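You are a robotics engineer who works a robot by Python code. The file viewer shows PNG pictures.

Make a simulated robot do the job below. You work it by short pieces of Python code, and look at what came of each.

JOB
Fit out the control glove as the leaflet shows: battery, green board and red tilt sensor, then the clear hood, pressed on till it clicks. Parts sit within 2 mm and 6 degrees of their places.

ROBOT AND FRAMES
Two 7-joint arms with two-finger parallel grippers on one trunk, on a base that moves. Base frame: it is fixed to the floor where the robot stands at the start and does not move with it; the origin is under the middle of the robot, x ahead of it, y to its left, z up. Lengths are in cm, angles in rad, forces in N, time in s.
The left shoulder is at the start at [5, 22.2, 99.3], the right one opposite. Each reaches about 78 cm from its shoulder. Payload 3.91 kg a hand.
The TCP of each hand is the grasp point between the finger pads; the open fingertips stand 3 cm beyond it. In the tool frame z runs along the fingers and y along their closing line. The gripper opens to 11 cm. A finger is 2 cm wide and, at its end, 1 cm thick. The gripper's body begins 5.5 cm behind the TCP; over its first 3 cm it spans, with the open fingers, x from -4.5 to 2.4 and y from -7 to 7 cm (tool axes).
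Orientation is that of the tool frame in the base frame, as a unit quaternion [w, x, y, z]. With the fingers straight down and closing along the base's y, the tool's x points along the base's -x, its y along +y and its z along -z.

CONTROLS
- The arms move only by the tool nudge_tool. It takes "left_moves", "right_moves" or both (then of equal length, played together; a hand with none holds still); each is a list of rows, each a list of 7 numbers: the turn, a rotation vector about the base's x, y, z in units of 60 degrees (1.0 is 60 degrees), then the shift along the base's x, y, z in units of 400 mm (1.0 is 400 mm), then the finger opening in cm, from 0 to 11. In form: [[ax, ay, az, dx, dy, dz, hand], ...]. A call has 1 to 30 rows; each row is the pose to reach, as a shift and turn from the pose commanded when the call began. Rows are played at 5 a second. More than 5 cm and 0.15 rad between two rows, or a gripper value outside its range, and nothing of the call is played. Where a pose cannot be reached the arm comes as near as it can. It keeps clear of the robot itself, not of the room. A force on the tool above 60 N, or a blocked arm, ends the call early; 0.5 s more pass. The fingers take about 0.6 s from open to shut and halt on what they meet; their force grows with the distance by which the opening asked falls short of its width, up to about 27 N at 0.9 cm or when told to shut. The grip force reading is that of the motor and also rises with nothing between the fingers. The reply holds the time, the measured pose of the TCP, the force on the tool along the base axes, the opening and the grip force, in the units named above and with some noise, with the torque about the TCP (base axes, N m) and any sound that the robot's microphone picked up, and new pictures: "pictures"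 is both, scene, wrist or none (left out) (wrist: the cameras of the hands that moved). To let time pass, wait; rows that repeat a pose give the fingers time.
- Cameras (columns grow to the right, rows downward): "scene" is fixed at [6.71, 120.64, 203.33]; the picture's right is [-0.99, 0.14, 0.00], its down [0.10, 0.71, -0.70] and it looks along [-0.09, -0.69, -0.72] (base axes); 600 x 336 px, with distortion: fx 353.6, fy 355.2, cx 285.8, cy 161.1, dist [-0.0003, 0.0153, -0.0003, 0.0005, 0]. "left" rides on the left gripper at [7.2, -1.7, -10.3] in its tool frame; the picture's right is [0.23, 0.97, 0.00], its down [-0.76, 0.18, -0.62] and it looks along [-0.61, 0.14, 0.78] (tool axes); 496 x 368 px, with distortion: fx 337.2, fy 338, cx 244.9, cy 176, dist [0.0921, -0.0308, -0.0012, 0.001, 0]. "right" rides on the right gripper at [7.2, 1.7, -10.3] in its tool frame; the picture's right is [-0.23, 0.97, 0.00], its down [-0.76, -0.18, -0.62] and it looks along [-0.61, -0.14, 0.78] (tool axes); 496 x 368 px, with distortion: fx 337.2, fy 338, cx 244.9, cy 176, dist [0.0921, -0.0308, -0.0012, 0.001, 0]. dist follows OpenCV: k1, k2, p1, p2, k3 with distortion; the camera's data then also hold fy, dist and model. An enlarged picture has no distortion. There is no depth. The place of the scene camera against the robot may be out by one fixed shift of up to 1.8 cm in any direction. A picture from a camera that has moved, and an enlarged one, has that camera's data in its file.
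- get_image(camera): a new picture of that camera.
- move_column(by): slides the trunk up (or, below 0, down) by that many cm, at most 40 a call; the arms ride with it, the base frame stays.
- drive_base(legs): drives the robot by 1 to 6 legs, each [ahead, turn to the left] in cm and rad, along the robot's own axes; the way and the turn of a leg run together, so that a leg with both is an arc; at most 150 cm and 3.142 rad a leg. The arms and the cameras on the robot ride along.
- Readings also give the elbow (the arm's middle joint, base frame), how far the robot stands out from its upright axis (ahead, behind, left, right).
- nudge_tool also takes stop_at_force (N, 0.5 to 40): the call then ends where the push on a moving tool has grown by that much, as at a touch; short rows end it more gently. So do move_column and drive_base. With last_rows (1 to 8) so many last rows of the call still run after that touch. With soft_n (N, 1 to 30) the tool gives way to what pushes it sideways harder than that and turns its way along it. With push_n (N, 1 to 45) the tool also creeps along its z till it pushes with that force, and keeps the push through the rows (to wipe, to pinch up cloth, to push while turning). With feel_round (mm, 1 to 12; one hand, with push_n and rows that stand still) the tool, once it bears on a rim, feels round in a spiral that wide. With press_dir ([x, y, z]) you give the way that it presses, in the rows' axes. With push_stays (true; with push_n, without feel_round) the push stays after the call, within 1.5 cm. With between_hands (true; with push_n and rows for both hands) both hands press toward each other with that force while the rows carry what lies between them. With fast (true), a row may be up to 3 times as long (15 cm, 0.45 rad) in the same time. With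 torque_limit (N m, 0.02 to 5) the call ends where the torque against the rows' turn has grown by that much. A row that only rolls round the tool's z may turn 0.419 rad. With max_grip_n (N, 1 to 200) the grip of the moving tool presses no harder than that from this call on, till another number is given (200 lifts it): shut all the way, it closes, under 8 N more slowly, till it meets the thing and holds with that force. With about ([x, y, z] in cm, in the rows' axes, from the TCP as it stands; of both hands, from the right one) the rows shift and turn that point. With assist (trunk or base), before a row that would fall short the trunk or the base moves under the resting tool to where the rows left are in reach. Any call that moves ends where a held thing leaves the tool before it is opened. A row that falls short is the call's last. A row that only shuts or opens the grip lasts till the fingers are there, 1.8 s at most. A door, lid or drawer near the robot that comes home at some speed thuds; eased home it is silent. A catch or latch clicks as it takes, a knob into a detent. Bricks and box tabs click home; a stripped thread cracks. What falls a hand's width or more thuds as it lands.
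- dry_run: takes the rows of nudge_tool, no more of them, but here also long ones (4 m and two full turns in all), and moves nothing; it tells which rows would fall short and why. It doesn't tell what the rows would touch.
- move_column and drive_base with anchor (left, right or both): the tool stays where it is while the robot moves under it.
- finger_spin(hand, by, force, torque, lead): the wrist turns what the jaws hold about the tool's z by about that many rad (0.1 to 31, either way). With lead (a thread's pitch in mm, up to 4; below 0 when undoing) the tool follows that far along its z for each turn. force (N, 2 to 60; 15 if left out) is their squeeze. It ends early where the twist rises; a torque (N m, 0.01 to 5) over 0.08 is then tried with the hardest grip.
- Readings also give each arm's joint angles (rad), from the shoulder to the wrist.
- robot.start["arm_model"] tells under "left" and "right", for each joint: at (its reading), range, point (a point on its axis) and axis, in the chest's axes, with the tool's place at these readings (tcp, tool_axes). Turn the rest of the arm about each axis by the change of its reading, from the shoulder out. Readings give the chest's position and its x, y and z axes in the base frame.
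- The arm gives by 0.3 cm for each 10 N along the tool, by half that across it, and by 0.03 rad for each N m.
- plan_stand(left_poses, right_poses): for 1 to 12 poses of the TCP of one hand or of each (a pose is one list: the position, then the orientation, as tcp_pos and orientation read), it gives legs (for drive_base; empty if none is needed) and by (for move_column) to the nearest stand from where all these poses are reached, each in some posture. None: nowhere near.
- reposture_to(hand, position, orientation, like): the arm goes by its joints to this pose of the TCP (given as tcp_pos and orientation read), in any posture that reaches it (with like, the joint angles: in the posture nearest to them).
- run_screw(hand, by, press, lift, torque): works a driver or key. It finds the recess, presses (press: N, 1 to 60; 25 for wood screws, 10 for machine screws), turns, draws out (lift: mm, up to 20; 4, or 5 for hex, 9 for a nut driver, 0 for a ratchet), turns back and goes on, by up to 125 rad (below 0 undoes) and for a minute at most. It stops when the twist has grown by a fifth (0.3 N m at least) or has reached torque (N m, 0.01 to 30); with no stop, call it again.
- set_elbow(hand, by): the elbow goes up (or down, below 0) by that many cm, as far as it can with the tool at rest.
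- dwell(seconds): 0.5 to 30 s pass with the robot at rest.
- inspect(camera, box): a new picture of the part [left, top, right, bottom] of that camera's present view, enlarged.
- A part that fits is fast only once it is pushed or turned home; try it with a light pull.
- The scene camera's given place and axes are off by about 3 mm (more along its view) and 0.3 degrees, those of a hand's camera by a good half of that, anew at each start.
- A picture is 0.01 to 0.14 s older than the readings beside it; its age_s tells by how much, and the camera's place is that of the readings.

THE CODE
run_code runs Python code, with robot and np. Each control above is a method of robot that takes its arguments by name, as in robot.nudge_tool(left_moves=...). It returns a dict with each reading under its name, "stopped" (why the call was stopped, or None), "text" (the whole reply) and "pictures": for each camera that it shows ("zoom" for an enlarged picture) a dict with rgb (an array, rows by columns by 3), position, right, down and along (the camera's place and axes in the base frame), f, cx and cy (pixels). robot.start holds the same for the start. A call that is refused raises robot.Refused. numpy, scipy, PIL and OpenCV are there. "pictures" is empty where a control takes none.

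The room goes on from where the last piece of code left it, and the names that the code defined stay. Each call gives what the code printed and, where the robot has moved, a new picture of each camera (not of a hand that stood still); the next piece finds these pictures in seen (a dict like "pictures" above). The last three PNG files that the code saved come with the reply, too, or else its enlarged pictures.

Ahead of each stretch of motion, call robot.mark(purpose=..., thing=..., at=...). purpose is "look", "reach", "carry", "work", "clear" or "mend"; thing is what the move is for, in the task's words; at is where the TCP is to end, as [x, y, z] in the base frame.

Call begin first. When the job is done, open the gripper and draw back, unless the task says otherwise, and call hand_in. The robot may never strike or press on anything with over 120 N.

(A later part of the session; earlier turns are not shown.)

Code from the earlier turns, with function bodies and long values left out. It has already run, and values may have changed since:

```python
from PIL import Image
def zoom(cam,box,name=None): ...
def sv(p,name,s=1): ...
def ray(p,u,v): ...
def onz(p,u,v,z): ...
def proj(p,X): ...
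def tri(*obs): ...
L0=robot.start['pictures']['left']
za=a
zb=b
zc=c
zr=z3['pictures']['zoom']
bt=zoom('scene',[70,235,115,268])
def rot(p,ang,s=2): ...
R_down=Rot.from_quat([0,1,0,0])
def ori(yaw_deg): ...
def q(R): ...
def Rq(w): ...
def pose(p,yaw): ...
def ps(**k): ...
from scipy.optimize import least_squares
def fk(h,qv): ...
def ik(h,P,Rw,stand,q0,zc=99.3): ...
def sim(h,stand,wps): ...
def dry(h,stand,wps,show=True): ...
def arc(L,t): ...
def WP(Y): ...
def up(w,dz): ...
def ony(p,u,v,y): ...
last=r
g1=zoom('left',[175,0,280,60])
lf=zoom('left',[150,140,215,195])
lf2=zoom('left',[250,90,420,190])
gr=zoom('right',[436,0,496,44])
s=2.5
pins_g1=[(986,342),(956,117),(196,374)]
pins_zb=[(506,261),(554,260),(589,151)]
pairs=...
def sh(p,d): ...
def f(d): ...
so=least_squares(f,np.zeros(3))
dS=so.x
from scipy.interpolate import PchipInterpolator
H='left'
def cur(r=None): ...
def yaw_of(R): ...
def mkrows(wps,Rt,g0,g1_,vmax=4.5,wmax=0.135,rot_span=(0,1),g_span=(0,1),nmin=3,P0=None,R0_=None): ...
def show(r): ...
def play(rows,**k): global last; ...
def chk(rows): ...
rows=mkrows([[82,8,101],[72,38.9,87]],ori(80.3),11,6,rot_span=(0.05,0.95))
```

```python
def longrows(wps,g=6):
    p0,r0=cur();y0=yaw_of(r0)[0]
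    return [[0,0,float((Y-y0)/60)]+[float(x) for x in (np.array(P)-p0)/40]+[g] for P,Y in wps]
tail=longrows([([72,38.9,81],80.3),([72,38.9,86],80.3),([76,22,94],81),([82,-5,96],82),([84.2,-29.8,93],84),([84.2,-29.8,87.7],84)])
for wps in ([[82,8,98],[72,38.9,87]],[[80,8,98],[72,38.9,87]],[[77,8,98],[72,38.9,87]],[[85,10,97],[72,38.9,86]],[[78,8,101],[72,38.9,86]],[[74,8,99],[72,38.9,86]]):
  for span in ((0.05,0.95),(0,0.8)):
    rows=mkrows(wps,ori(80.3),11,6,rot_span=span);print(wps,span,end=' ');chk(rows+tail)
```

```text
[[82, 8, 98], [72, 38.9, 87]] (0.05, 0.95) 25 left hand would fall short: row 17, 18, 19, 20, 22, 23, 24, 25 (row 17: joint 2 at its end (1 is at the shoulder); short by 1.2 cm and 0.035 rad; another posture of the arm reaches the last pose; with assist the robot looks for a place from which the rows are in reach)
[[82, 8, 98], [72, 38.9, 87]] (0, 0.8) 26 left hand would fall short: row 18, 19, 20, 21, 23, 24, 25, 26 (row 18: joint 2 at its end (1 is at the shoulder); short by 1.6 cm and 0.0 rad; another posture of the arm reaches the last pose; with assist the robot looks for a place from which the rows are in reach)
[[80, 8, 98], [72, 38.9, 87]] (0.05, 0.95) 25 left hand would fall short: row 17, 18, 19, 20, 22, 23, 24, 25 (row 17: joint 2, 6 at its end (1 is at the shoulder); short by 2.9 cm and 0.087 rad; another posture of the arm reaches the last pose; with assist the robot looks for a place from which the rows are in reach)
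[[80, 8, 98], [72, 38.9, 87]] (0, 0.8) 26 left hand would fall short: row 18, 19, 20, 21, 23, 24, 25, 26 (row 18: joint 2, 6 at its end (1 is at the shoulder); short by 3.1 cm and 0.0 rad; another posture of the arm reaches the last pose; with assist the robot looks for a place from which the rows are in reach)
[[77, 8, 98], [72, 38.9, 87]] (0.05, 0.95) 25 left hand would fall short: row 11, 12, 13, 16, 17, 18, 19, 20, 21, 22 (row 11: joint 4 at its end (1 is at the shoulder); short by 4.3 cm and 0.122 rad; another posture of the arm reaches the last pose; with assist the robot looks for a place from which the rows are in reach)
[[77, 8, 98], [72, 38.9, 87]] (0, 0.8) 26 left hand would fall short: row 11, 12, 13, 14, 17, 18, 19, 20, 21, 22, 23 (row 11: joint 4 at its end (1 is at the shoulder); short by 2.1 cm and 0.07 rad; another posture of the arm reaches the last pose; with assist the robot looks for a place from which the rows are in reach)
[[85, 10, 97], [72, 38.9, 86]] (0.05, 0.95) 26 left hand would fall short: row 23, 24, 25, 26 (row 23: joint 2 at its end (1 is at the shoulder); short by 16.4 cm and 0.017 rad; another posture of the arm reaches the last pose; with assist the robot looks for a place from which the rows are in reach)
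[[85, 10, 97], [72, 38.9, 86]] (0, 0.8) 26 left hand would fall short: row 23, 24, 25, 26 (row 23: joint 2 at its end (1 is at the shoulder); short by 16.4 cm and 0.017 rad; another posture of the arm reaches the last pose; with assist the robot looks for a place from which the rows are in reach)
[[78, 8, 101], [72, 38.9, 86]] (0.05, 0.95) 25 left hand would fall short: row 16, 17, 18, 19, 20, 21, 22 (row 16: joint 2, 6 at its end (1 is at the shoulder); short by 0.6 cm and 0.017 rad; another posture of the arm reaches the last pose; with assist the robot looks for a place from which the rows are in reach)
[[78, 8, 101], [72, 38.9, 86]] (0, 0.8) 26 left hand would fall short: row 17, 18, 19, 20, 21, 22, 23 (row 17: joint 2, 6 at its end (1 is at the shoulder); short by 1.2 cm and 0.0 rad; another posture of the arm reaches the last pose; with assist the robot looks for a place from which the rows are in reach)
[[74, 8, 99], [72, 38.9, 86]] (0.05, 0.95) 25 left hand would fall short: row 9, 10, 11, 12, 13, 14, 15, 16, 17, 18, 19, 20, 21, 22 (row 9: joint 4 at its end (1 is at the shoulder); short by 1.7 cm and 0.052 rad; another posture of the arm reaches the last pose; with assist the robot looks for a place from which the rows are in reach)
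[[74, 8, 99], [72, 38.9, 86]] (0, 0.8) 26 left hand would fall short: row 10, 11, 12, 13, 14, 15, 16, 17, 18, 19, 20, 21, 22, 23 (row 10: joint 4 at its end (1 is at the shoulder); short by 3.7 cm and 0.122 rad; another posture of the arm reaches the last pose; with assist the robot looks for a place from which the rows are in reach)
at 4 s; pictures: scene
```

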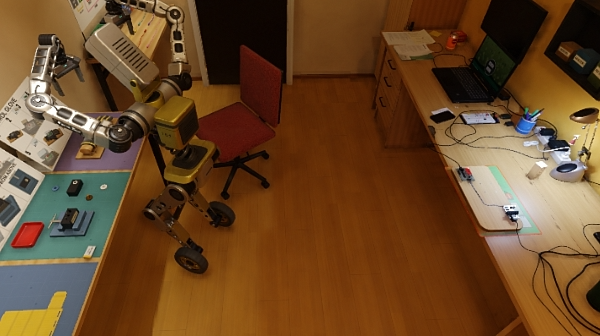

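```python
for wps in ([[85,10,97],[72,38.9,86]],[[87,12,98],[72,38.9,86]]):
  rows=mkrows(wps,ori(80.3),11,6,rot_span=(0.05,0.95))
  for mid in ([[79,28,89],[84,15,94],[85,0,96]],[[78,28,92],[82,15,96],[84,0,96]],[[78,28,95],[82,15,98],[84,0,96]],[[72,38,92],[76,20,93],[80,0,94]],[[72,38,94],[80,20,96],[83,0,96]],[[74,22,90],[78,0,92]]):
    tail=longrows([([72,38.9,81],80.3),([72,38.9,86],80.3)]+[(m,82) for m in mid]+[([84.2,-29.8,93],84),([84.2,-29.8,87.7],84)])
    print(wps,mid,robot.dry_run(left_moves=rows+tail)['text'][:150])
```

```text
[[85, 10, 97], [72, 38.9, 86]] [[79, 28, 89], [84, 15, 94], [85, 0, 96]] left hand would fall short: row 26, 27 (row 26: joint 1, 2 at its end (1 is at the shoulder); short by 9.1 cm and 0.0 rad; another posture of the arm 
[[85, 10, 97], [72, 38.9, 86]] [[78, 28, 92], [82, 15, 96], [84, 0, 96]] every row is in reach
[[85, 10, 97], [72, 38.9, 86]] [[78, 28, 95], [82, 15, 98], [84, 0, 96]] left hand would fall short: row 23, 24, 25, 26 (row 23: joint 2 at its end (1 is at the shoulder); short by 12.3 cm and 0.017 rad; another posture of 
[[85, 10, 97], [72, 38.9, 86]] [[72, 38, 92], [76, 20, 93], [80, 0, 94]] left hand would fall short: row 23, 24, 25, 26, 27 (row 23: joint 2 at its end (1 is at the shoulder); short by 3.7 cm and 0.017 rad; another posture 
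[[85, 10, 97], [72, 38.9, 86]] [[72, 38, 94], [80, 20, 96], [83, 0, 96]] left hand would fall short: row 23, 24, 25, 26, 27 (row 23: joint 2 at its end (1 is at the shoulder); short by 5.7 cm and 0.017 rad; another posture 
[[85, 10, 97], [72, 38.9, 86]] [[74, 22, 90], [78, 0, 92]] left hand would fall short: row 23, 24, 25, 26 (row 23: joint 2 at its end (1 is at the shoulder); short by 13.8 cm and 0.017 rad; another posture of 
[[87, 12, 98], [72, 38.9, 86]] [[79, 28, 89], [84, 15, 94], [85, 0, 96]] left hand would fall short: row 27, 28 (row 27: joint 1, 2 at its end (1 is at the shoulder); short by 9.1 cm and 0.0 rad; another posture of the arm 
[[87, 12, 98], [72, 38.9, 86]] [[78, 28, 92], [82, 15, 96], [84, 0, 96]] every row is in reach
[[87, 12, 98], [72, 38.9, 86]] [[78, 28, 95], [82, 15, 98], [84, 0, 96]] left hand would fall short: row 24, 25, 26, 27 (row 24: joint 2 at its end (1 is at the shoulder); short by 12.3 cm and 0.017 rad; another posture of 
[[87, 12, 98], [72, 38.9, 86]] [[72, 38, 92], [76, 20, 93], [80, 0, 94]] left hand would fall short: row 24, 25, 26, 27, 28 (row 24: joint 2 at its end (1 is at the shoulder); short by 3.7 cm and 0.017 rad; another posture 
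[[87, 12, 98], [72, 38.9, 86]] [[72, 38, 94], [80, 20, 96], [83, 0, 96]] left hand would fall short: row 24, 25, 26, 27, 28 (row 24: joint 2 at its end (1 is at the shoulder); short by 5.7 cm and 0.017 rad; another posture 
[[87, 12, 98], [72, 38.9, 86]] [[74, 22, 90], [78, 0, 92]] left hand would fall short: row 24, 25, 26, 27 (row 24: joint 2 at its end (1 is at the shoulder); short by 13.8 cm and 0.017 rad; another posture of
at 4 s; pictures: scene
```

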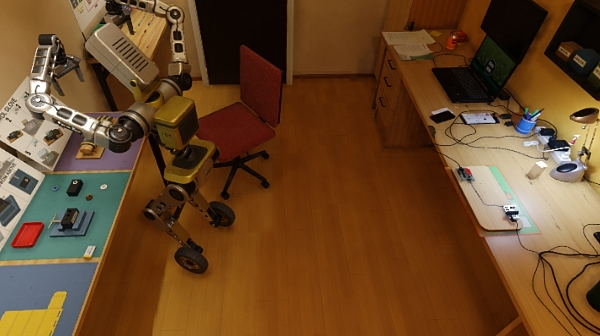

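```python
rows=mkrows([[85,10,97],[72,38.9,86]],ori(80.3),11,6,rot_span=(0.05,0.95))
if chk(rows):
    robot.mark(purpose='reach',thing='battery',at=[72,38.9,81]); play(rows)
    for i in range(4):
        p=robot.get_image(camera='left'); print(p['pictures']['left']['position'],p['pictures']['left']['along'],p.get('left_tcp_pos'))
```

```text
20 every row is in reach
t 9.7 pos [72.03 39.27 86.08] ypr [80.183 -0.074 -0.088] F [0.2, 0.2, 0.1] T [0.04, 0.02, 0.03] w 5.92 gf 0.0 stop None
  q [0.925, 2.56, -1.696, 1.963, -1.185, 0.942, -2.007] chest [42.89, -10.93, 107.31] ["left joints allow a turn about the tool's z of: [0.873, -6.283]"]
[72.33 31.55 96.33] [-0.036  0.62  -0.784] None
[72.33 31.55 96.33] [-0.036  0.62  -0.784] None
[72.33 31.55 96.33] [-0.036  0.62  -0.784] None
[72.33 31.55 96.33] [-0.036  0.62  -0.784] None
at 10 s; pictures: scene, left
```

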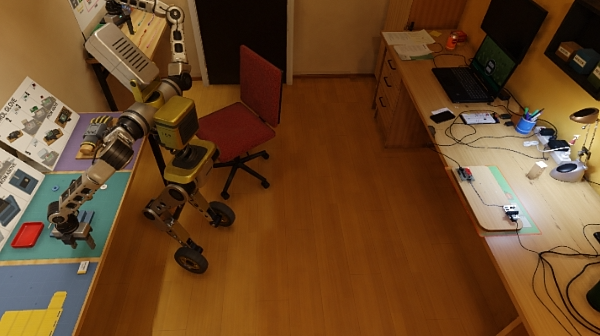

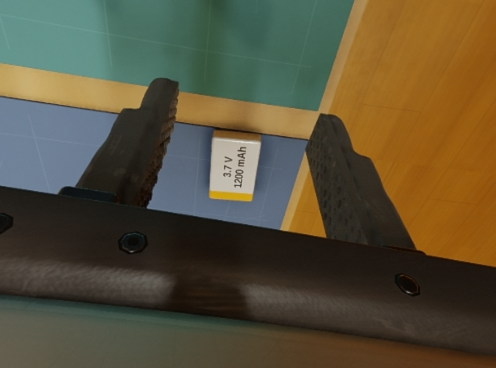

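```python
L2=seen['left']
c2=zoom('scene',[0,160,150,270]); sv(c2,'c.png',2)
bt2=zoom('scene',[62,252,107,285]); sv(bt2,'b.png',2)
bl=zoom('left',[180,122,290,208]); sv(bl,'a.png',2.5)
print(last['text'])
```

```text
clock: 9.7
left_tcp_pos: [72.03, 39.27, 86.08]
left_orientation: [0.0, -0.644, 0.765, -0.001]
left_wrist_force: [0.2, 0.2, 0.1]
left_wrist_torque: [0.04, 0.02, 0.03]
left_gripper_width: 5.92
left_gripper_force: 0.0
left_joint angles: [0.925, 2.56, -1.696, 1.963, -1.185, 0.942, -2.007]
left_elbow: [49.58, 31.55, 121.37]
right_tcp_pos: [62.21, -53.15, 122.92]
right_orientation: [0.0, 0.245, 0.969, 0.0]
right_wrist_force: [0.2, -0.2, -0.2]
right_wrist_torque: [-0.02, 0.0, -0.01]
right_gripper_width: 11.02
right_gripper_force: 0.0
right_joint angles: [-0.284, 2.48, 0.787, 1.391, -0.716, 1.929, -2.651]
right_elbow: [35.48, -51.99, 130.26]
left joints allow a turn about the tool's z of: [0.873, -6.283]
trunk travel left (down, up): [-31.5, 16.7]
robot x, y, heading: [42.85, -11.02, -0.498]
stands out: [41.7, 29.3, 62.9, 46.7]
chest position: [42.89, -10.93, 107.31]
chest axes: [[0.8801, -0.4748, 0.0], [0.4748, 0.8801, 0.0], [0.0, 0.0, 1.0]]
at 10 s; pictures: c.png, b.png, a.png
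```

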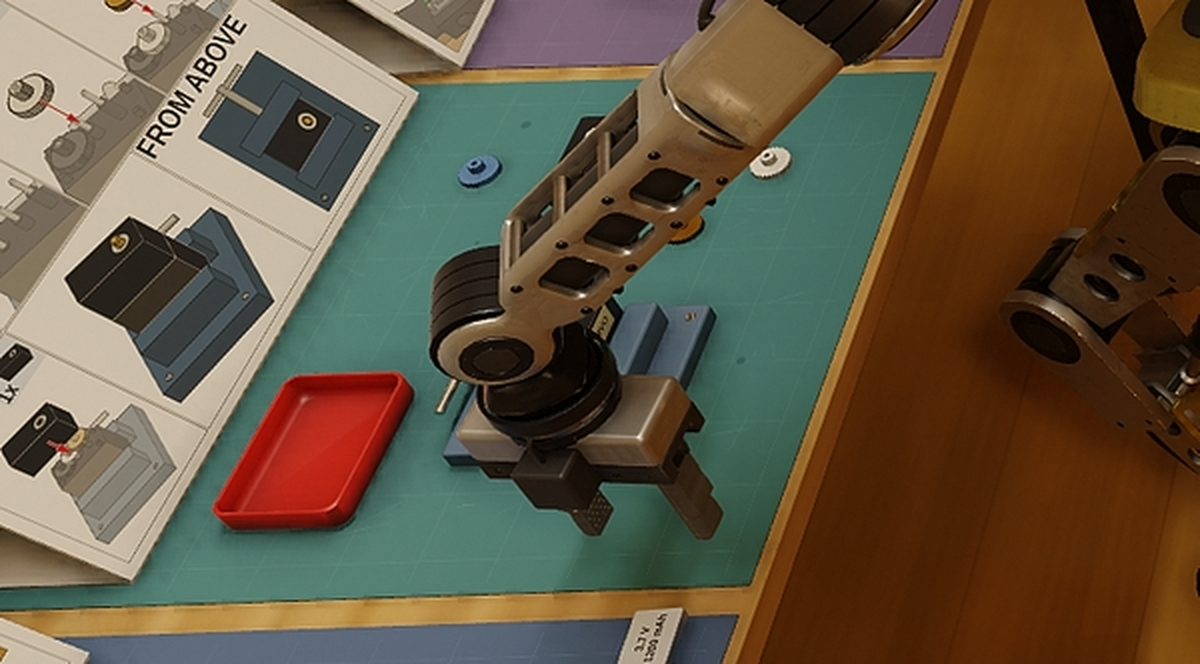

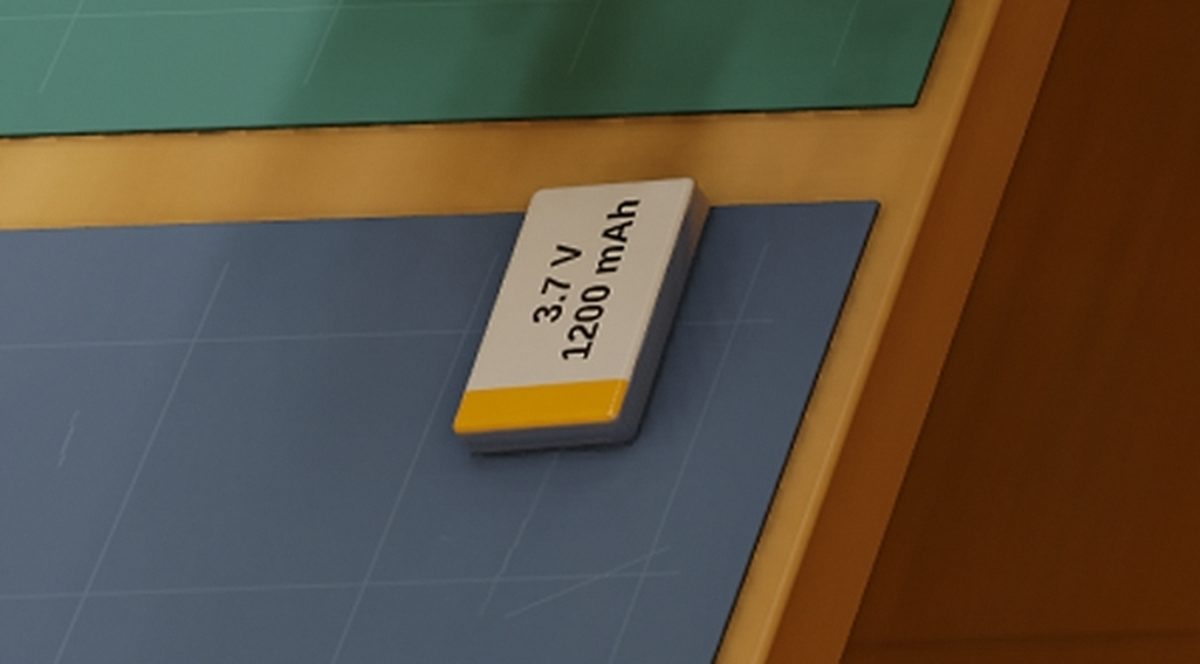

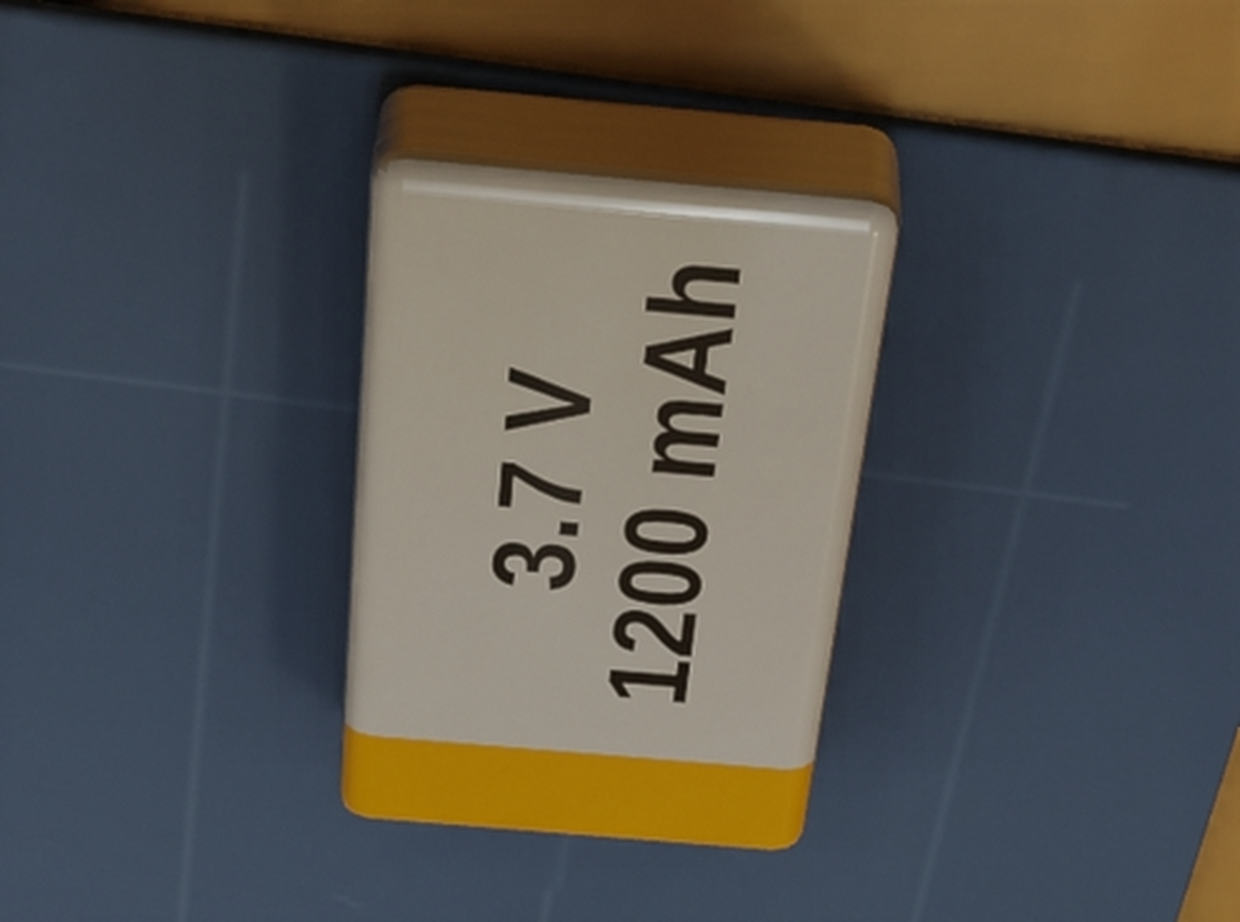

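```python
def U(uv,s=2.5): return ((uv[0]+.5)/s-.5,(uv[1]+.5)/s-.5)
def Z(p,uv,z,s=2.5): return onz(p,*U(uv,s),z)
b2=sh(bt2,dS)
print(tri((bl,*U((1023,494))),(b2,*U((736,321),2))),tri((bl,*U((590,408))),(b2,*U((580,258),2))))
for z in (77,77.5,78): print(z,np.linalg.norm(Z(bl,(226,394),z)-Z(bl,(1023,494),z)),np.linalg.norm(Z(g1,(735,695),z)-Z(g1,(1177,620),z)),np.linalg.norm(Z(g1,(735,695),z)-Z(g1,(305,769),z)))
for z in (78,78.3,78.6):
    P=np.array([Z(bl,uv,z) for uv in [(373,165),(899,213),(800,853),(342,813)]]);e=P[2]+P[3]-P[0]-P[1];e2=P[0]+P[3]-P[1]-P[2]
    print(z,P.mean(0),np.linalg.norm(e)/2,np.linalg.norm(e2)/2,np.degrees(np.arctan2(e[1],e[0])),90+np.degrees(np.arctan2(e2[1],e2[0])))
def longrows(wps,g=6):
    p0,r0=cur();y0=yaw_of(r0)[0]
    return [[0,0,float((Y-y0)/60)]+[float(x) for x in (np.array(P)-p0)/40]+[g] for P,Y in wps]
chk(longrows([([72.3,45,84],86),([72.3,45,80.7],86)]))
```

```text
(array([69.811, 45.505, 77.831]), [0.217, 0.217]) (array([72.594, 44.323, 78.746]), [0.212, 0.212])
77 5.3066417588044095 5.129338202007133 5.106858798718876
77.5 5.169377357386812 5.074805582381286 5.052565169134365
78 5.032112955969214 5.020272962755441 4.998271539549858
78 [72.294 45.72  78.   ] 5.187602378381789 3.133974963018354 87.54098527198721 86.87646343955184
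78.3 [72.295 45.488 78.3  ] 5.102698902467196 3.082682410432135 87.54098527198715 86.87646343955173
78.6 [72.295 45.257 78.6  ] 5.0177954265526 3.0313898578458938 87.54098527198718 86.87646343955198
2 every row is in reach
at 10 s; pictures: scene
```

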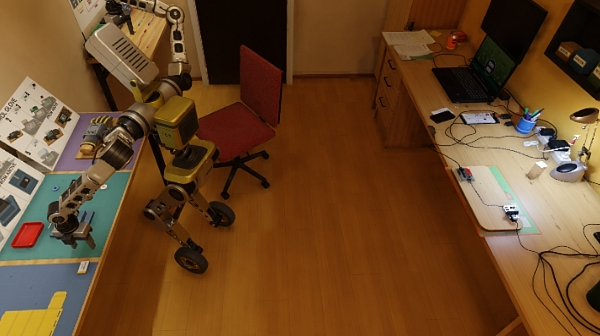

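```python
robot.mark(purpose='reach',thing='battery',at=[72.3,45.05,81.25])
rows=mkrows([[72.2,43.5,84.3],[72.3,45.15,82.0]],ori(87.2),6,4.8,vmax=2.5)
play(rows)
bl2=zoom('left',[140,40,380,218]); sv(bl2,'a.png',2.5)
```

```text
t 11.0 pos [72.31 44.74 82.1 ] ypr [87.245  0.004 -0.162] F [0.5, -0.2, -0.1] T [0.02, 0.02, 0.0] w 4.81 gf 0.1 stop None
  q [1.011, 2.417, -1.841, 1.7, -1.148, 0.911, -2.047] chest [42.9, -10.92, 107.31] ["left joints allow a turn about the tool's z of: [1.047, -6.283]"]
at 11 s; pictures: scene, left, a.png
```

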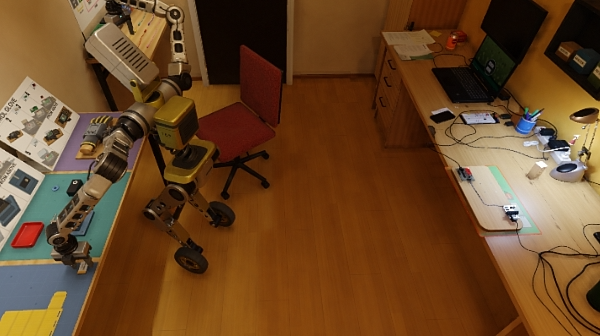

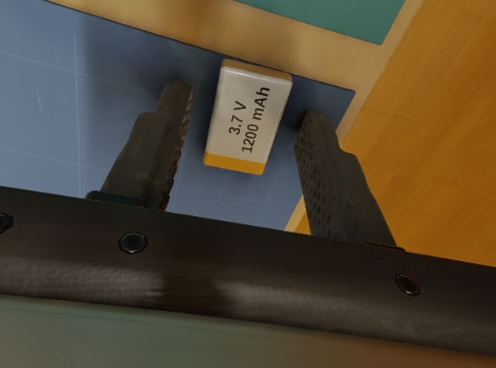

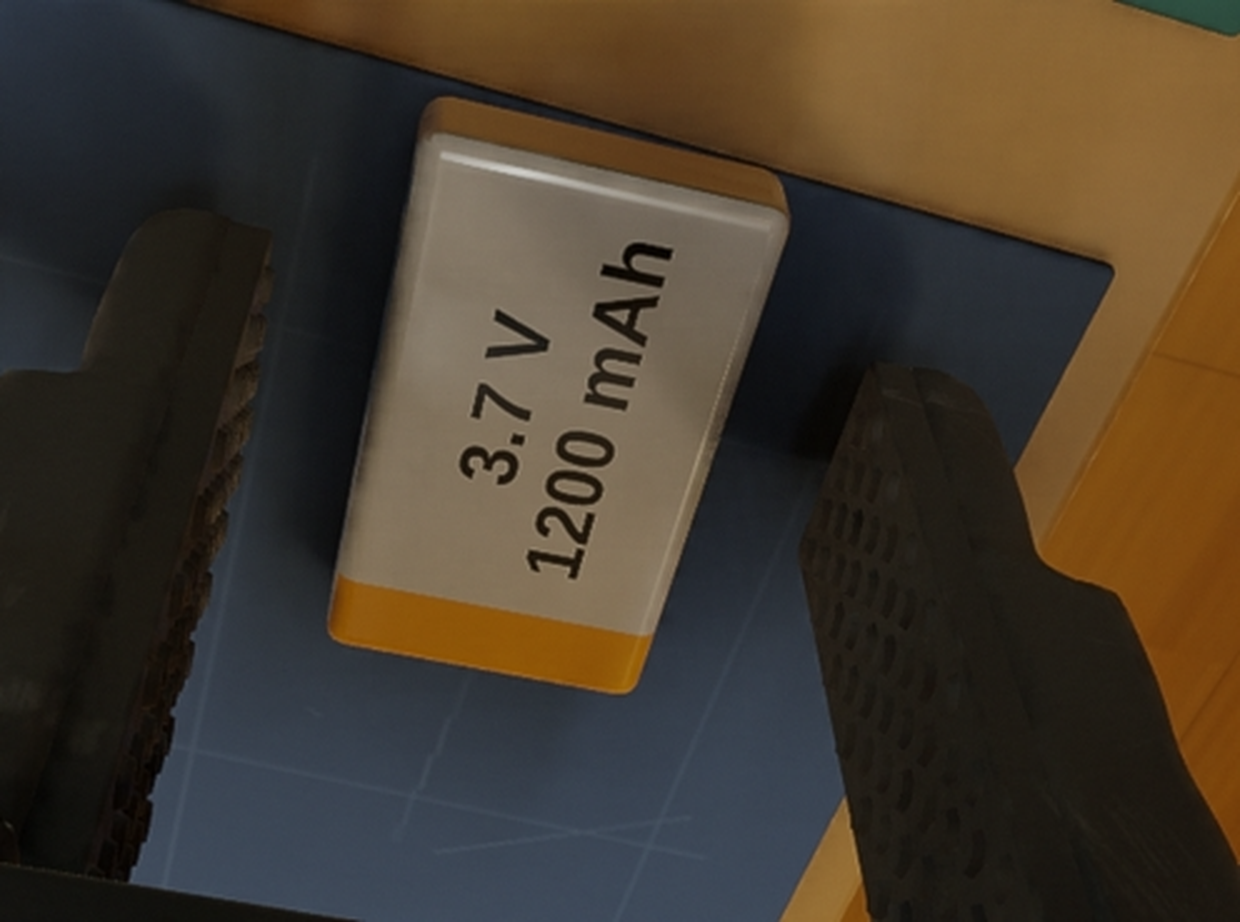

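```python
def T(X,r=None):
    p,R=cur(r);return R.inv().apply(np.array(X)-p)
def W(x,r=None):
    p,R=cur(r);return R.apply(x)+p
p,R=cur()
print('tips',[T(Z(bl2,uv,p[2]-3)) for uv in [(271,229),(868,364),(800,545)]])
for A,B in [((590,408),(549,344)),((345,726),(339,575)),((812,765),(653,635)),((739,276),(671,253)),((685,703),(576,580))]: print(tri((bl,*U(A)),(bl2,*U(B))))
def rect(p,uvs,z):
    P=np.array([Z(p,uv,z) for uv in uvs]);e=P[2]+P[3]-P[0]-P[1];e2=P[0]+P[3]-P[1]-P[2]
    print(z,'c',P.mean(0),'tool',T(P.mean(0)),'L %.3f W %.3f yaw %.2f %.2f'%(np.linalg.norm(e)/2,np.linalg.norm(e2)/2,np.degrees(np.arctan2(e[1],e[0])),90+np.degrees(np.arctan2(e2[1],e2[0]))));return P
for z in (78.6,78.8,79): rect(bl2,[(420,134),(792,216),(632,697),(326,639)],z)
```

```text
tips [array([ 1.251, -2.512,  3.004]), array([1.201, 2.458, 3.003]), array([-0.631,  2.472,  2.998])]
(array([72.413, 43.972, 79.06 ]), [0.012, 0.012])
(array([73.882, 46.804, 78.728]), [0.003, 0.003])
(array([70.884, 46.896, 78.806]), [0.0, 0.0])
(array([71.595, 43.036, 79.007]), [0.01, 0.01])
(array([71.727, 46.371, 78.864]), [0.002, 0.002])
78.6 c [72.292 45.196 78.6  ] tool [-0.464  0.04   3.499] L 5.092 W 3.060 yaw 87.46 87.27
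78.8 c [72.312 45.081 78.8  ] tool [-0.35   0.015  3.299] L 5.018 W 3.016 yaw 87.46 87.27
79 c [72.331 44.966 79.   ] tool [-0.236 -0.01   3.099] L 4.944 W 2.971 yaw 87.46 87.27
at 11 s; pictures: none, as the robot has not moved
```

```python
CMD=[np.array([72.3,44.76,82.05]),ori(87.2),4.8]
def go(wps,yaw=None,g=None,check=False,extra=0,kw={},Rt=None,**k):
    if Rt is None: Rt=ori(yaw) if yaw is not None else CMD[1]
    g=CMD[2] if g is None else g
    rows=mkrows(wps,Rt,CMD[2],g,P0=CMD[0],R0_=CMD[1],**k)
    rows+= [rows[-1]]*extra
    if check=='only': return chk(rows)
    if check and not chk(rows): return None
    r=play(rows,**kw)
    if r['stopped'] is None: CMD[0]=np.array(wps[-1],float);CMD[1]=Rt
    else: CMD[0]=cur()[0];CMD[1]=Rt
    CMD[2]=g
    return r
def grip(g,**kw):
    r=play([[0,0,0,0,0,0,g]],**kw);CMD[2]=g;return r
go([[72.33,45.2,81.33]],87.35,4.0,kw=dict(stop_at_force=4))
if last['stopped'] is None:
    grip(0,max_grip_n=20)
bl3=zoom('left',[140,40,380,218]); sv(bl3,'a.png',2.5); r_b3=last
```

```text
t 12.0 pos [72.32 45.21 81.12] ypr [87.245 -0.079 -0.083] F [0.1, 0.0, -0.2] T [0.0, 0.02, -0.02] w 4.15 gf 0.1 stop None
  q [1.026, 2.398, -1.866, 1.676, -1.15, 0.901, -2.059] chest [42.89, -10.92, 107.31] ["left joints allow a turn about the tool's z of: [1.047, -6.283]"]
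t 12.8 pos [72.31 45.21 81.11] ypr [87.569 -0.159 -0.165] F [0.0, -0.5, -0.6] T [0.02, 0.02, 0.0] w 2.92 gf 18.2 stop None
  q [1.025, 2.398, -1.868, 1.676, -1.148, 0.899, -2.056] chest [42.89, -10.92, 107.31] ["left joints allow a turn about the tool's z of: [1.047, -6.283]"]
at 13 s; pictures: scene, left, a.png
```

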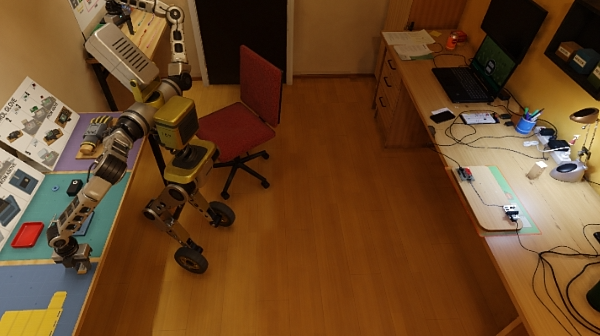

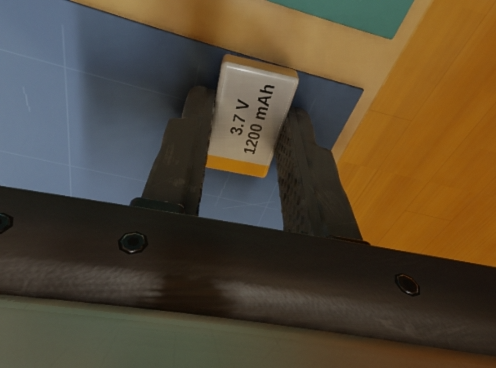

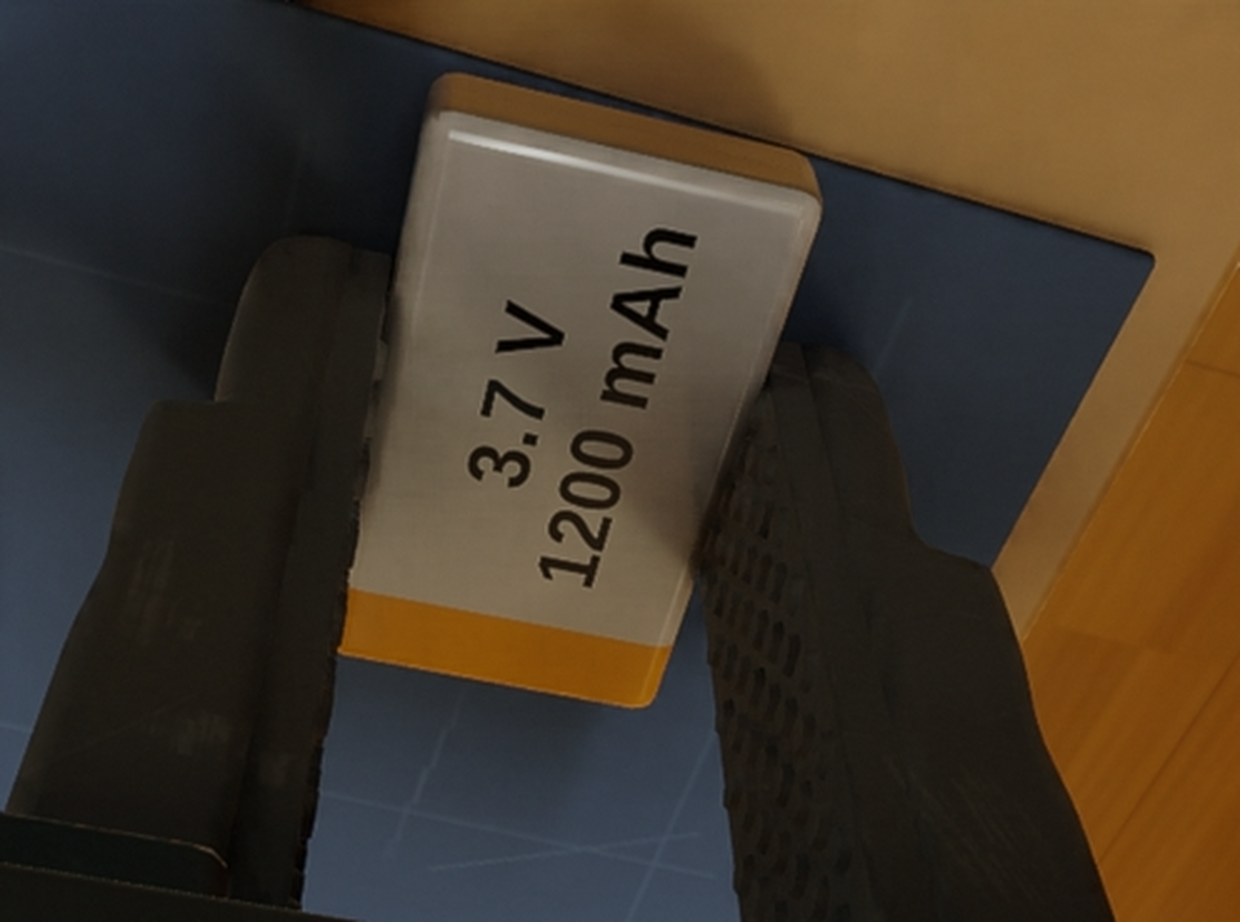

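```python
for z in (78.8,78.9): rect(bl3,[(429,108),(826,199),(647,712),(330,652)],z)
for z in (85,85.5): 
    print([Z(g1,uv,z) for uv in [(267,125),(353,496),(900,398),(499,471),(757,423)]])
tail=None
cands=[[[72.5,44.5,85],[78,28,92],[82,15,96],[84,0,96]],[[72.5,44.5,85],[80,28,92],[85,10,97]],[[72.5,44.5,85],[82,30,93],[87,10,97]],[[72.5,44.5,85],[79,28,93],[84,10,98]],[[72.5,44.5,85],[84,30,94],[86,10,96]],[[72.5,44.5,85],[77,28,92],[81,10,95]]]
for c in cands:
    print(c,end=' ');go(c+[[84.4,-30,93]],84,check='only')
print('vise top',onz(sh(zc,dS),553/2,288/2,86),onz(sh(zc,dS),528/2,413/2,80.5),onz(sh(zc,dS),510/2,381/2,84),onz(sh(zc,dS),657/2,461/2,78))
```

```text
78.8 c [72.28  45.276 78.8  ] tool [-0.071  0.039  2.31 ] L 5.135 W 3.036 yaw 87.81 87.38
78.9 c [72.291 45.218 78.9  ] tool [-0.014  0.026  2.21 ] L 5.095 W 3.012 yaw 87.81 87.38
[array([ 82.22 , -32.103,  85.   ]), array([ 85.392, -32.417,  85.   ]), array([ 85.89 , -27.291,  85.   ]), array([ 85.536, -31.038,  85.   ]), array([ 85.756, -28.615,  85.   ])]
[array([ 82.136, -32.015,  85.5  ]), array([ 85.268, -32.325,  85.5  ]), array([ 85.759, -27.265,  85.5  ]), array([ 85.41 , -30.964,  85.5  ]), array([ 85.627, -28.572,  85.5  ])]
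[[72.5, 44.5, 85], [78, 28, 92], [82, 15, 96], [84, 0, 96]] 24 every row is in reach
[[72.5, 44.5, 85], [80, 28, 92], [85, 10, 97]] 24 every row is in reach
[[72.5, 44.5, 85], [82, 30, 93], [87, 10, 97]] 24 every row is in reach
[[72.5, 44.5, 85], [79, 28, 93], [84, 10, 98]] 24 every row is in reach
[[72.5, 44.5, 85], [84, 30, 94], [86, 10, 96]] 25 every row is in reach
[[72.5, 44.5, 85], [77, 28, 92], [81, 10, 95]] 24 every row is in reach
vise top [81.903 21.431 86.   ] [84.136 27.551 80.5  ] [83.823 27.398 84.   ] [75.928 30.875 78.   ]
at 13 s; pictures: scene
```

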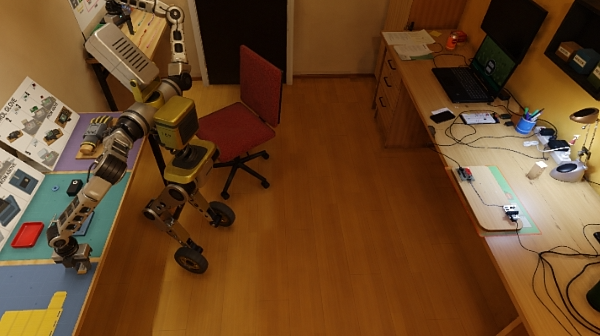

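```python
robot.mark(purpose='carry',thing='battery',at=[84.05,-29.7,88.2])
go([[72.5,44.5,85],[79,28,93],[84,10,98],[84.1,-29.5,92.5]],84.3,check=True)
g2=zoom('left',[130,0,400,200]); sv(g2,'a.png',2.5); r_g2=last
```

```text
24 every row is in reach
t 19.2 pos [ 84.12 -29.4   92.42] ypr [84.324 -0.077 -0.085] F [0.5, -0.2, -0.1] T [0.0, -0.02, 0.04] w 2.92 gf 19.1 stop None
  q [1.588, 0.319, -1.461, 1.559, -1.559, 1.684, 0.065] chest [42.89, -10.92, 107.32] ["left joints allow a turn about the tool's z of: [2.967, -2.967]"]
at 19 s; pictures: scene, left, a.png
```

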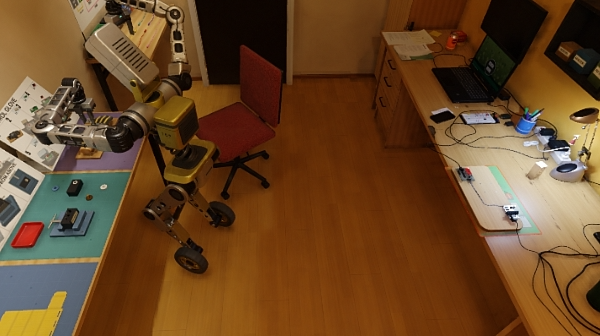

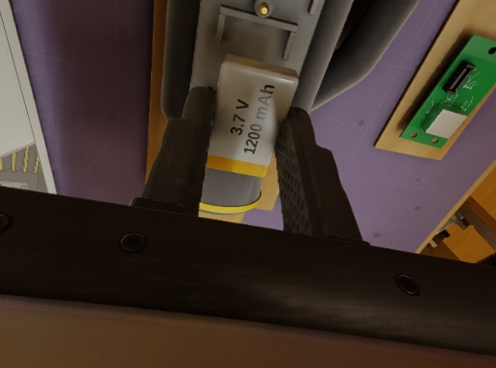

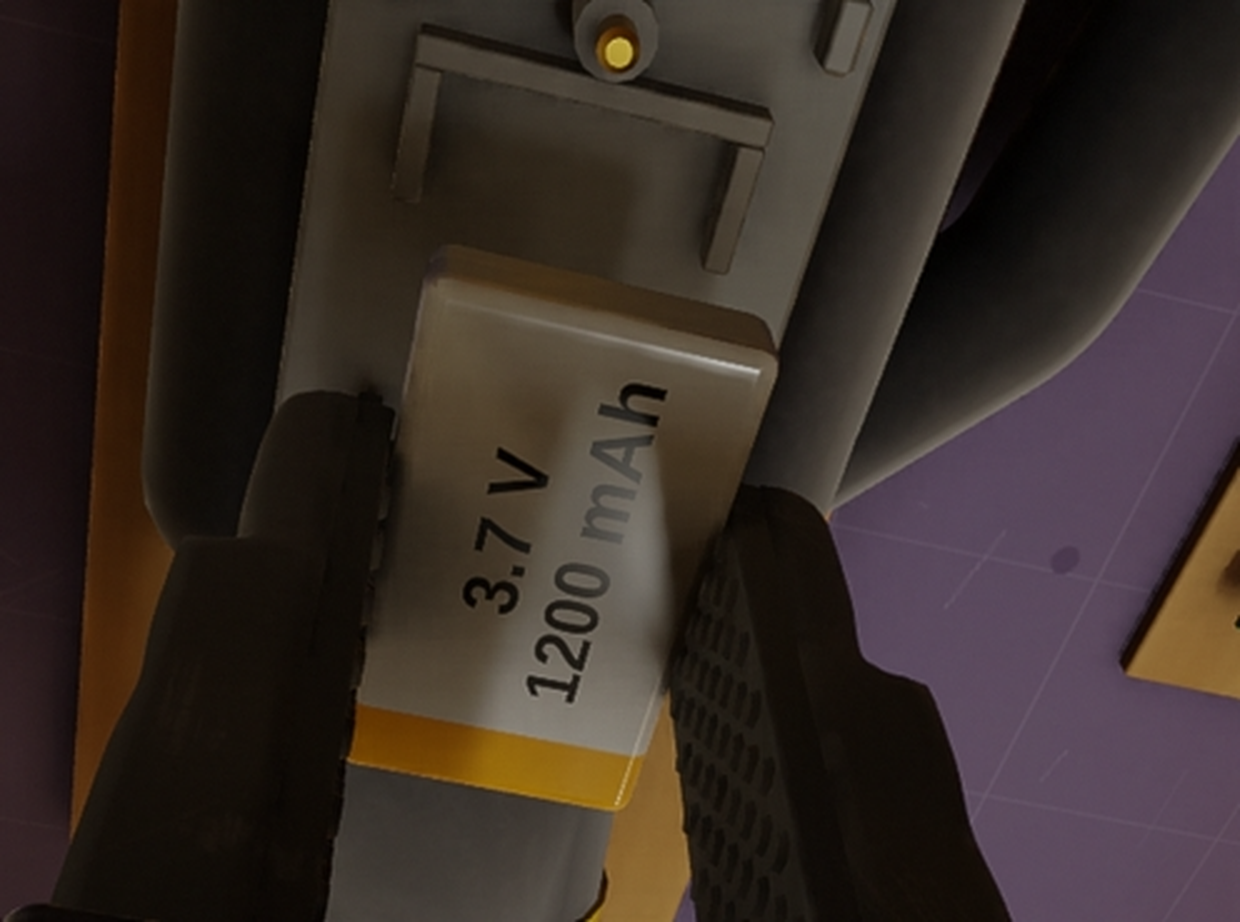

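```python
def enh(p,name,s=2.5,gam=0.7):
    a=p['rgb'].astype(float);hi=np.percentile(a,99.7);a=(np.clip(a/hi,0,1)**gam*255).astype(np.uint8);sv(a,name,s)
g2b=zoom('left',[205,0,325,89]); enh(g2b,'a.png')
bd2=zoom('left',[376,30,496,160]); enh(bd2,'b.png')
bd2b=zoom('left',[420,40,496,100]); enh(bd2b,'c.png')
print('pin',tri((g1,*U((196,374))),(g2,*U((618,52)))))
for A,B in [((326,530),(418,34)),((224,96),(772,120)),((499,497),(391,197)),((412,93),(704,267))]: print(tri((g1,*U(A)),(g2,*U(B))))
p,R=cur()
for dz in (2.1,2.2,2.3): rect(g2,[(428,275),(783,356),(623,813),(341,760)],p[2]-dz)
for A,B in [((563,335),(548,479)),((696,238),(666,392)),((592,589),(574,704)),((669,647),(642,757))]: print(T(Z(bl3,A,cur(r_b3)[0][2]-2.2),r_b3),T(Z(g2,B,p[2]-2.2)))
```

```text
pin (array([ 83.685, -33.262,  86.118]), [0.095, 0.095])
(array([ 85.661, -32.862,  84.612]), [0.058, 0.058])
(array([ 81.84 , -32.498,  84.8  ]), [0.12, 0.12])
(array([ 85.803, -31.175,  84.669]), [0.041, 0.041])
(array([ 82.252, -30.868,  84.838]), [0.105, 0.105])
90.32000000000001 c [ 83.931 -29.842  90.32 ] tool [0.456 0.147 2.1  ] L 4.908 W 2.909 yaw 84.54 84.16
90.22 c [ 83.923 -29.785  90.22 ] tool [0.399 0.161 2.2  ] L 4.948 W 2.932 yaw 84.54 84.16
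90.12 c [ 83.915 -29.727  90.12 ] tool [0.343 0.175 2.3  ] L 4.987 W 2.956 yaw 84.54 84.16
[ 0.994 -0.133  2.203] [1.355 0.011 2.202]
[2.016 0.668 2.204] [2.354 0.787 2.202]
[-1.332  0.687  2.194] [-0.893  0.805  2.198]
[-1.791  1.519  2.191] [-1.357  1.613  2.196]
at 19 s; pictures: a.png, b.png, c.png
```

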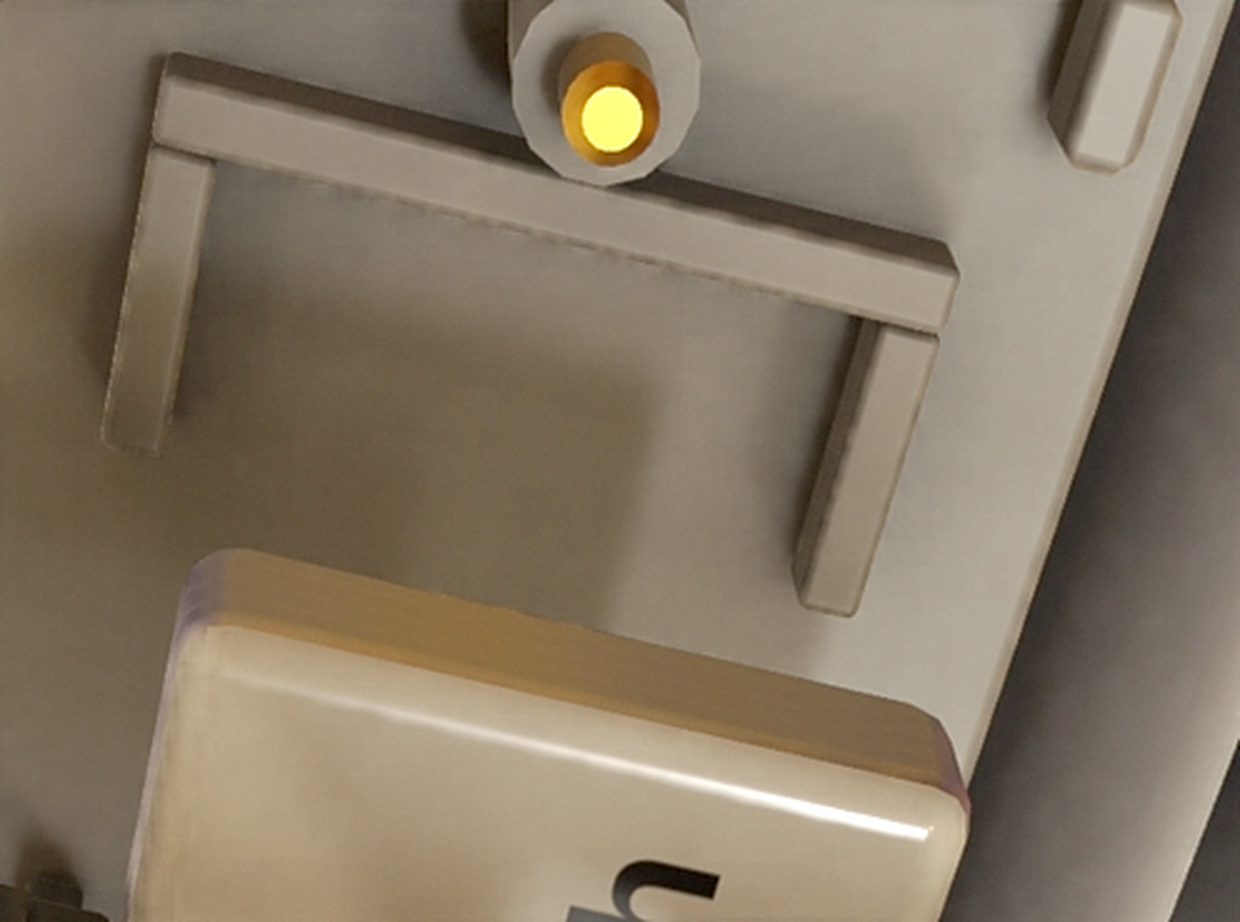

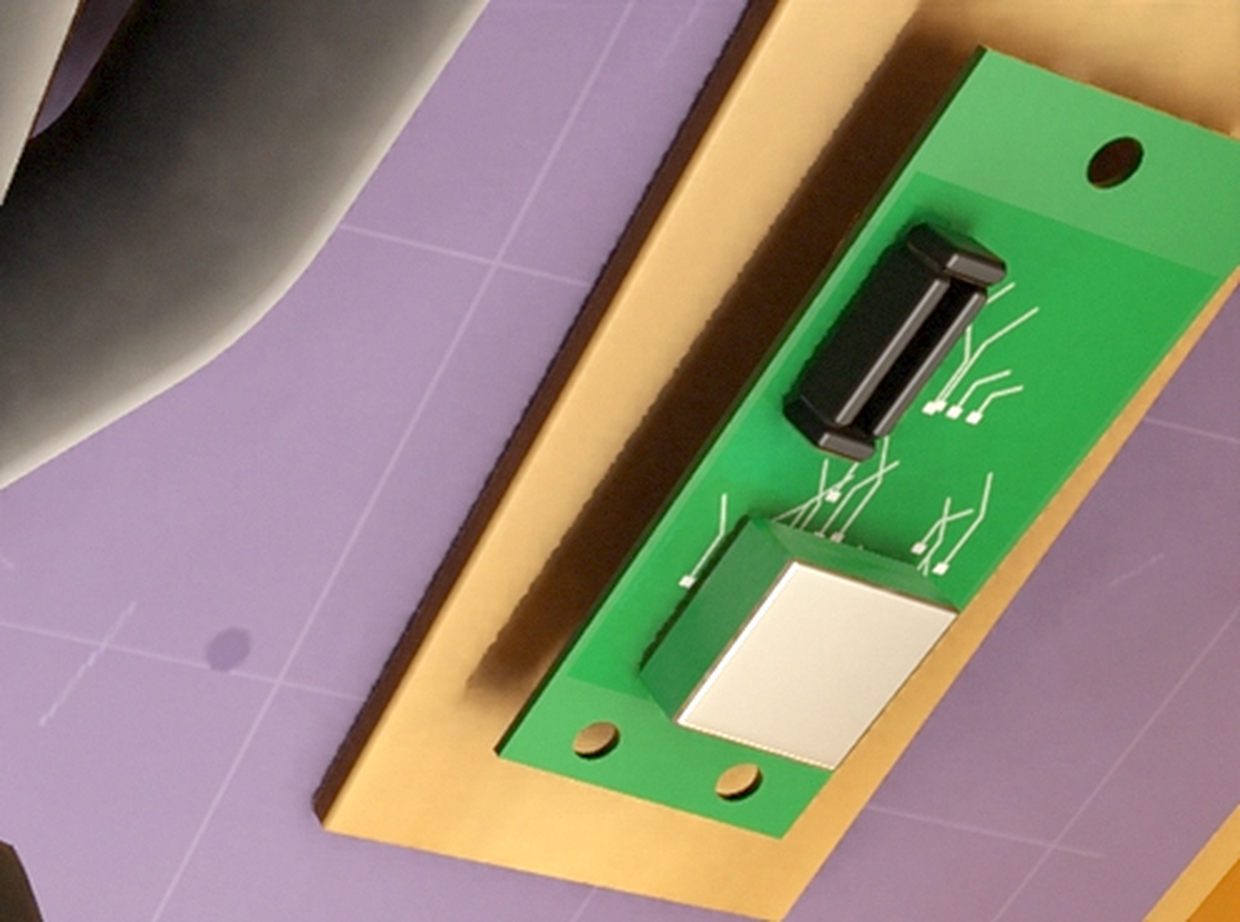

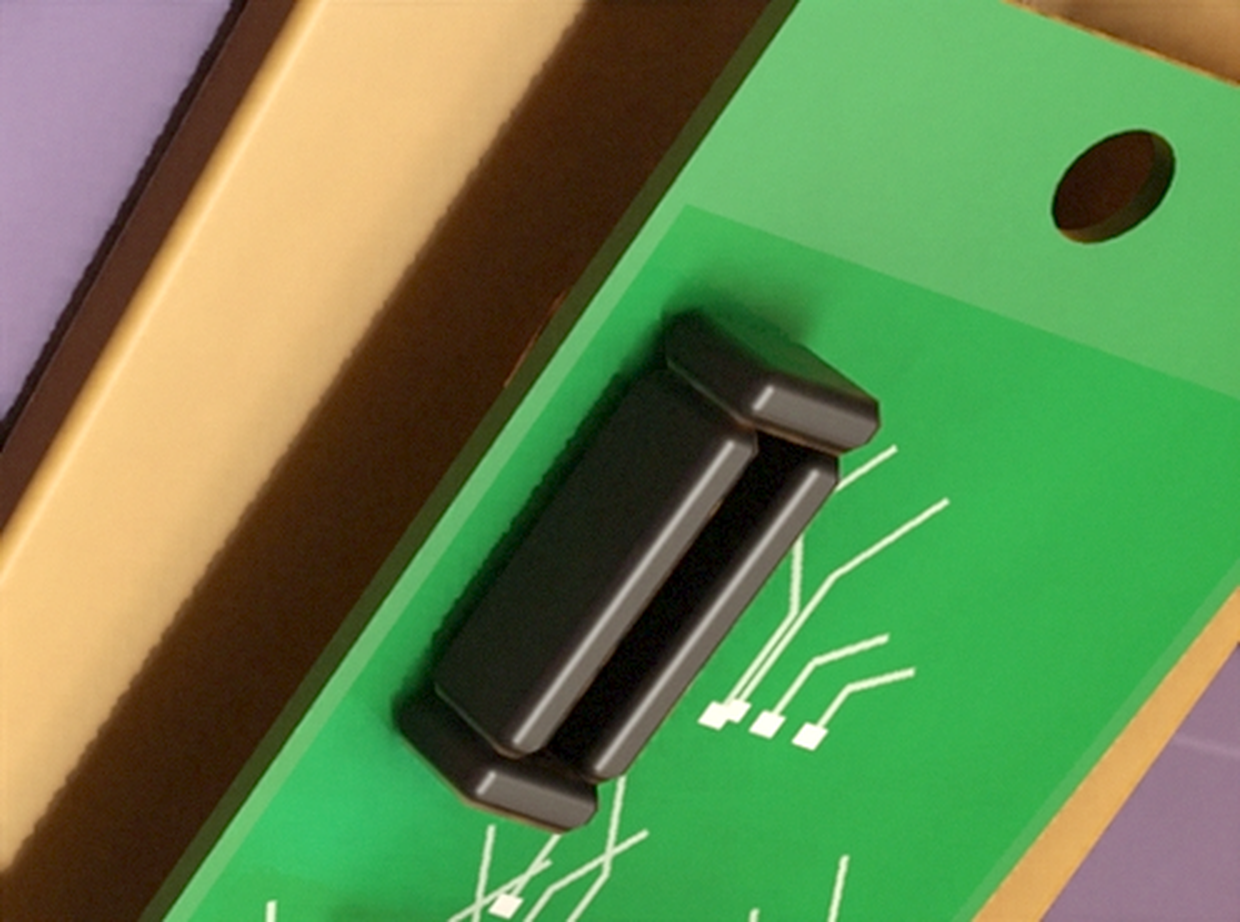

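```python
def info(p): return {a:b for a,b in p.items() if a!='rgb'}
for pp,rr in ((bl3,r_b3),(g2,r_g2),(g2b,r_g2),(seen['left'],r_g2),(L0,robot.start)):
    Rr=cur(rr)[1];print(T(pp['position'],rr),Rr.inv().apply(pp['right']),Rr.inv().apply(pp['down']),Rr.inv().apply(pp['along']),pp['f'],pp['cx'],pp['cy'],pp['rgb'].shape)
g2c=zoom('left',[140,40,380,218]); sv(g2c,'a.png',2.5);print(info(g2c))
sv(seen['left'],'b.png',2.5)
```

```text
[  7.262  -1.759 -10.545] [ 0.227  0.974 -0.001] [-0.761  0.176 -0.625] [-0.608  0.143  0.781] 705.4 217.5 280.3 (369, 496, 3)
[  7.428  -1.556 -10.238] [ 0.226  0.974 -0.001] [-0.763  0.176 -0.622] [-0.606  0.141  0.783] 628.6 212.1 321.8 (369, 496, 3)
[  7.428  -1.556 -10.238] [ 0.226  0.974 -0.001] [-0.763  0.176 -0.622] [-0.606  0.141  0.783] 1408.4 165.5 721.6 (369, 496, 3)
[  7.428  -1.556 -10.238] [ 0.226  0.974 -0.001] [-0.763  0.176 -0.622] [-0.606  0.141  0.783] 337.2 244.9 176.0 (368, 496, 3)
[  7.203  -1.696 -10.247] [ 0.225  0.974 -0.002] [-0.761  0.174 -0.625] [-0.608  0.142  0.781] 337.2 244.9 176.0 (368, 496, 3)
{'position': array([ 84.92, -36.93, 102.67]), 'right': array([-0.992, -0.128, -0.001]), 'down': array([-0.101,  0.777,  0.621]), 'along': array([-0.079,  0.616, -0.784]), 'f': 705.4, 'cx': 217.5, 'cy': 280.3, 'age_s': 0.043}
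at 19 s; pictures: a.png, b.png
```

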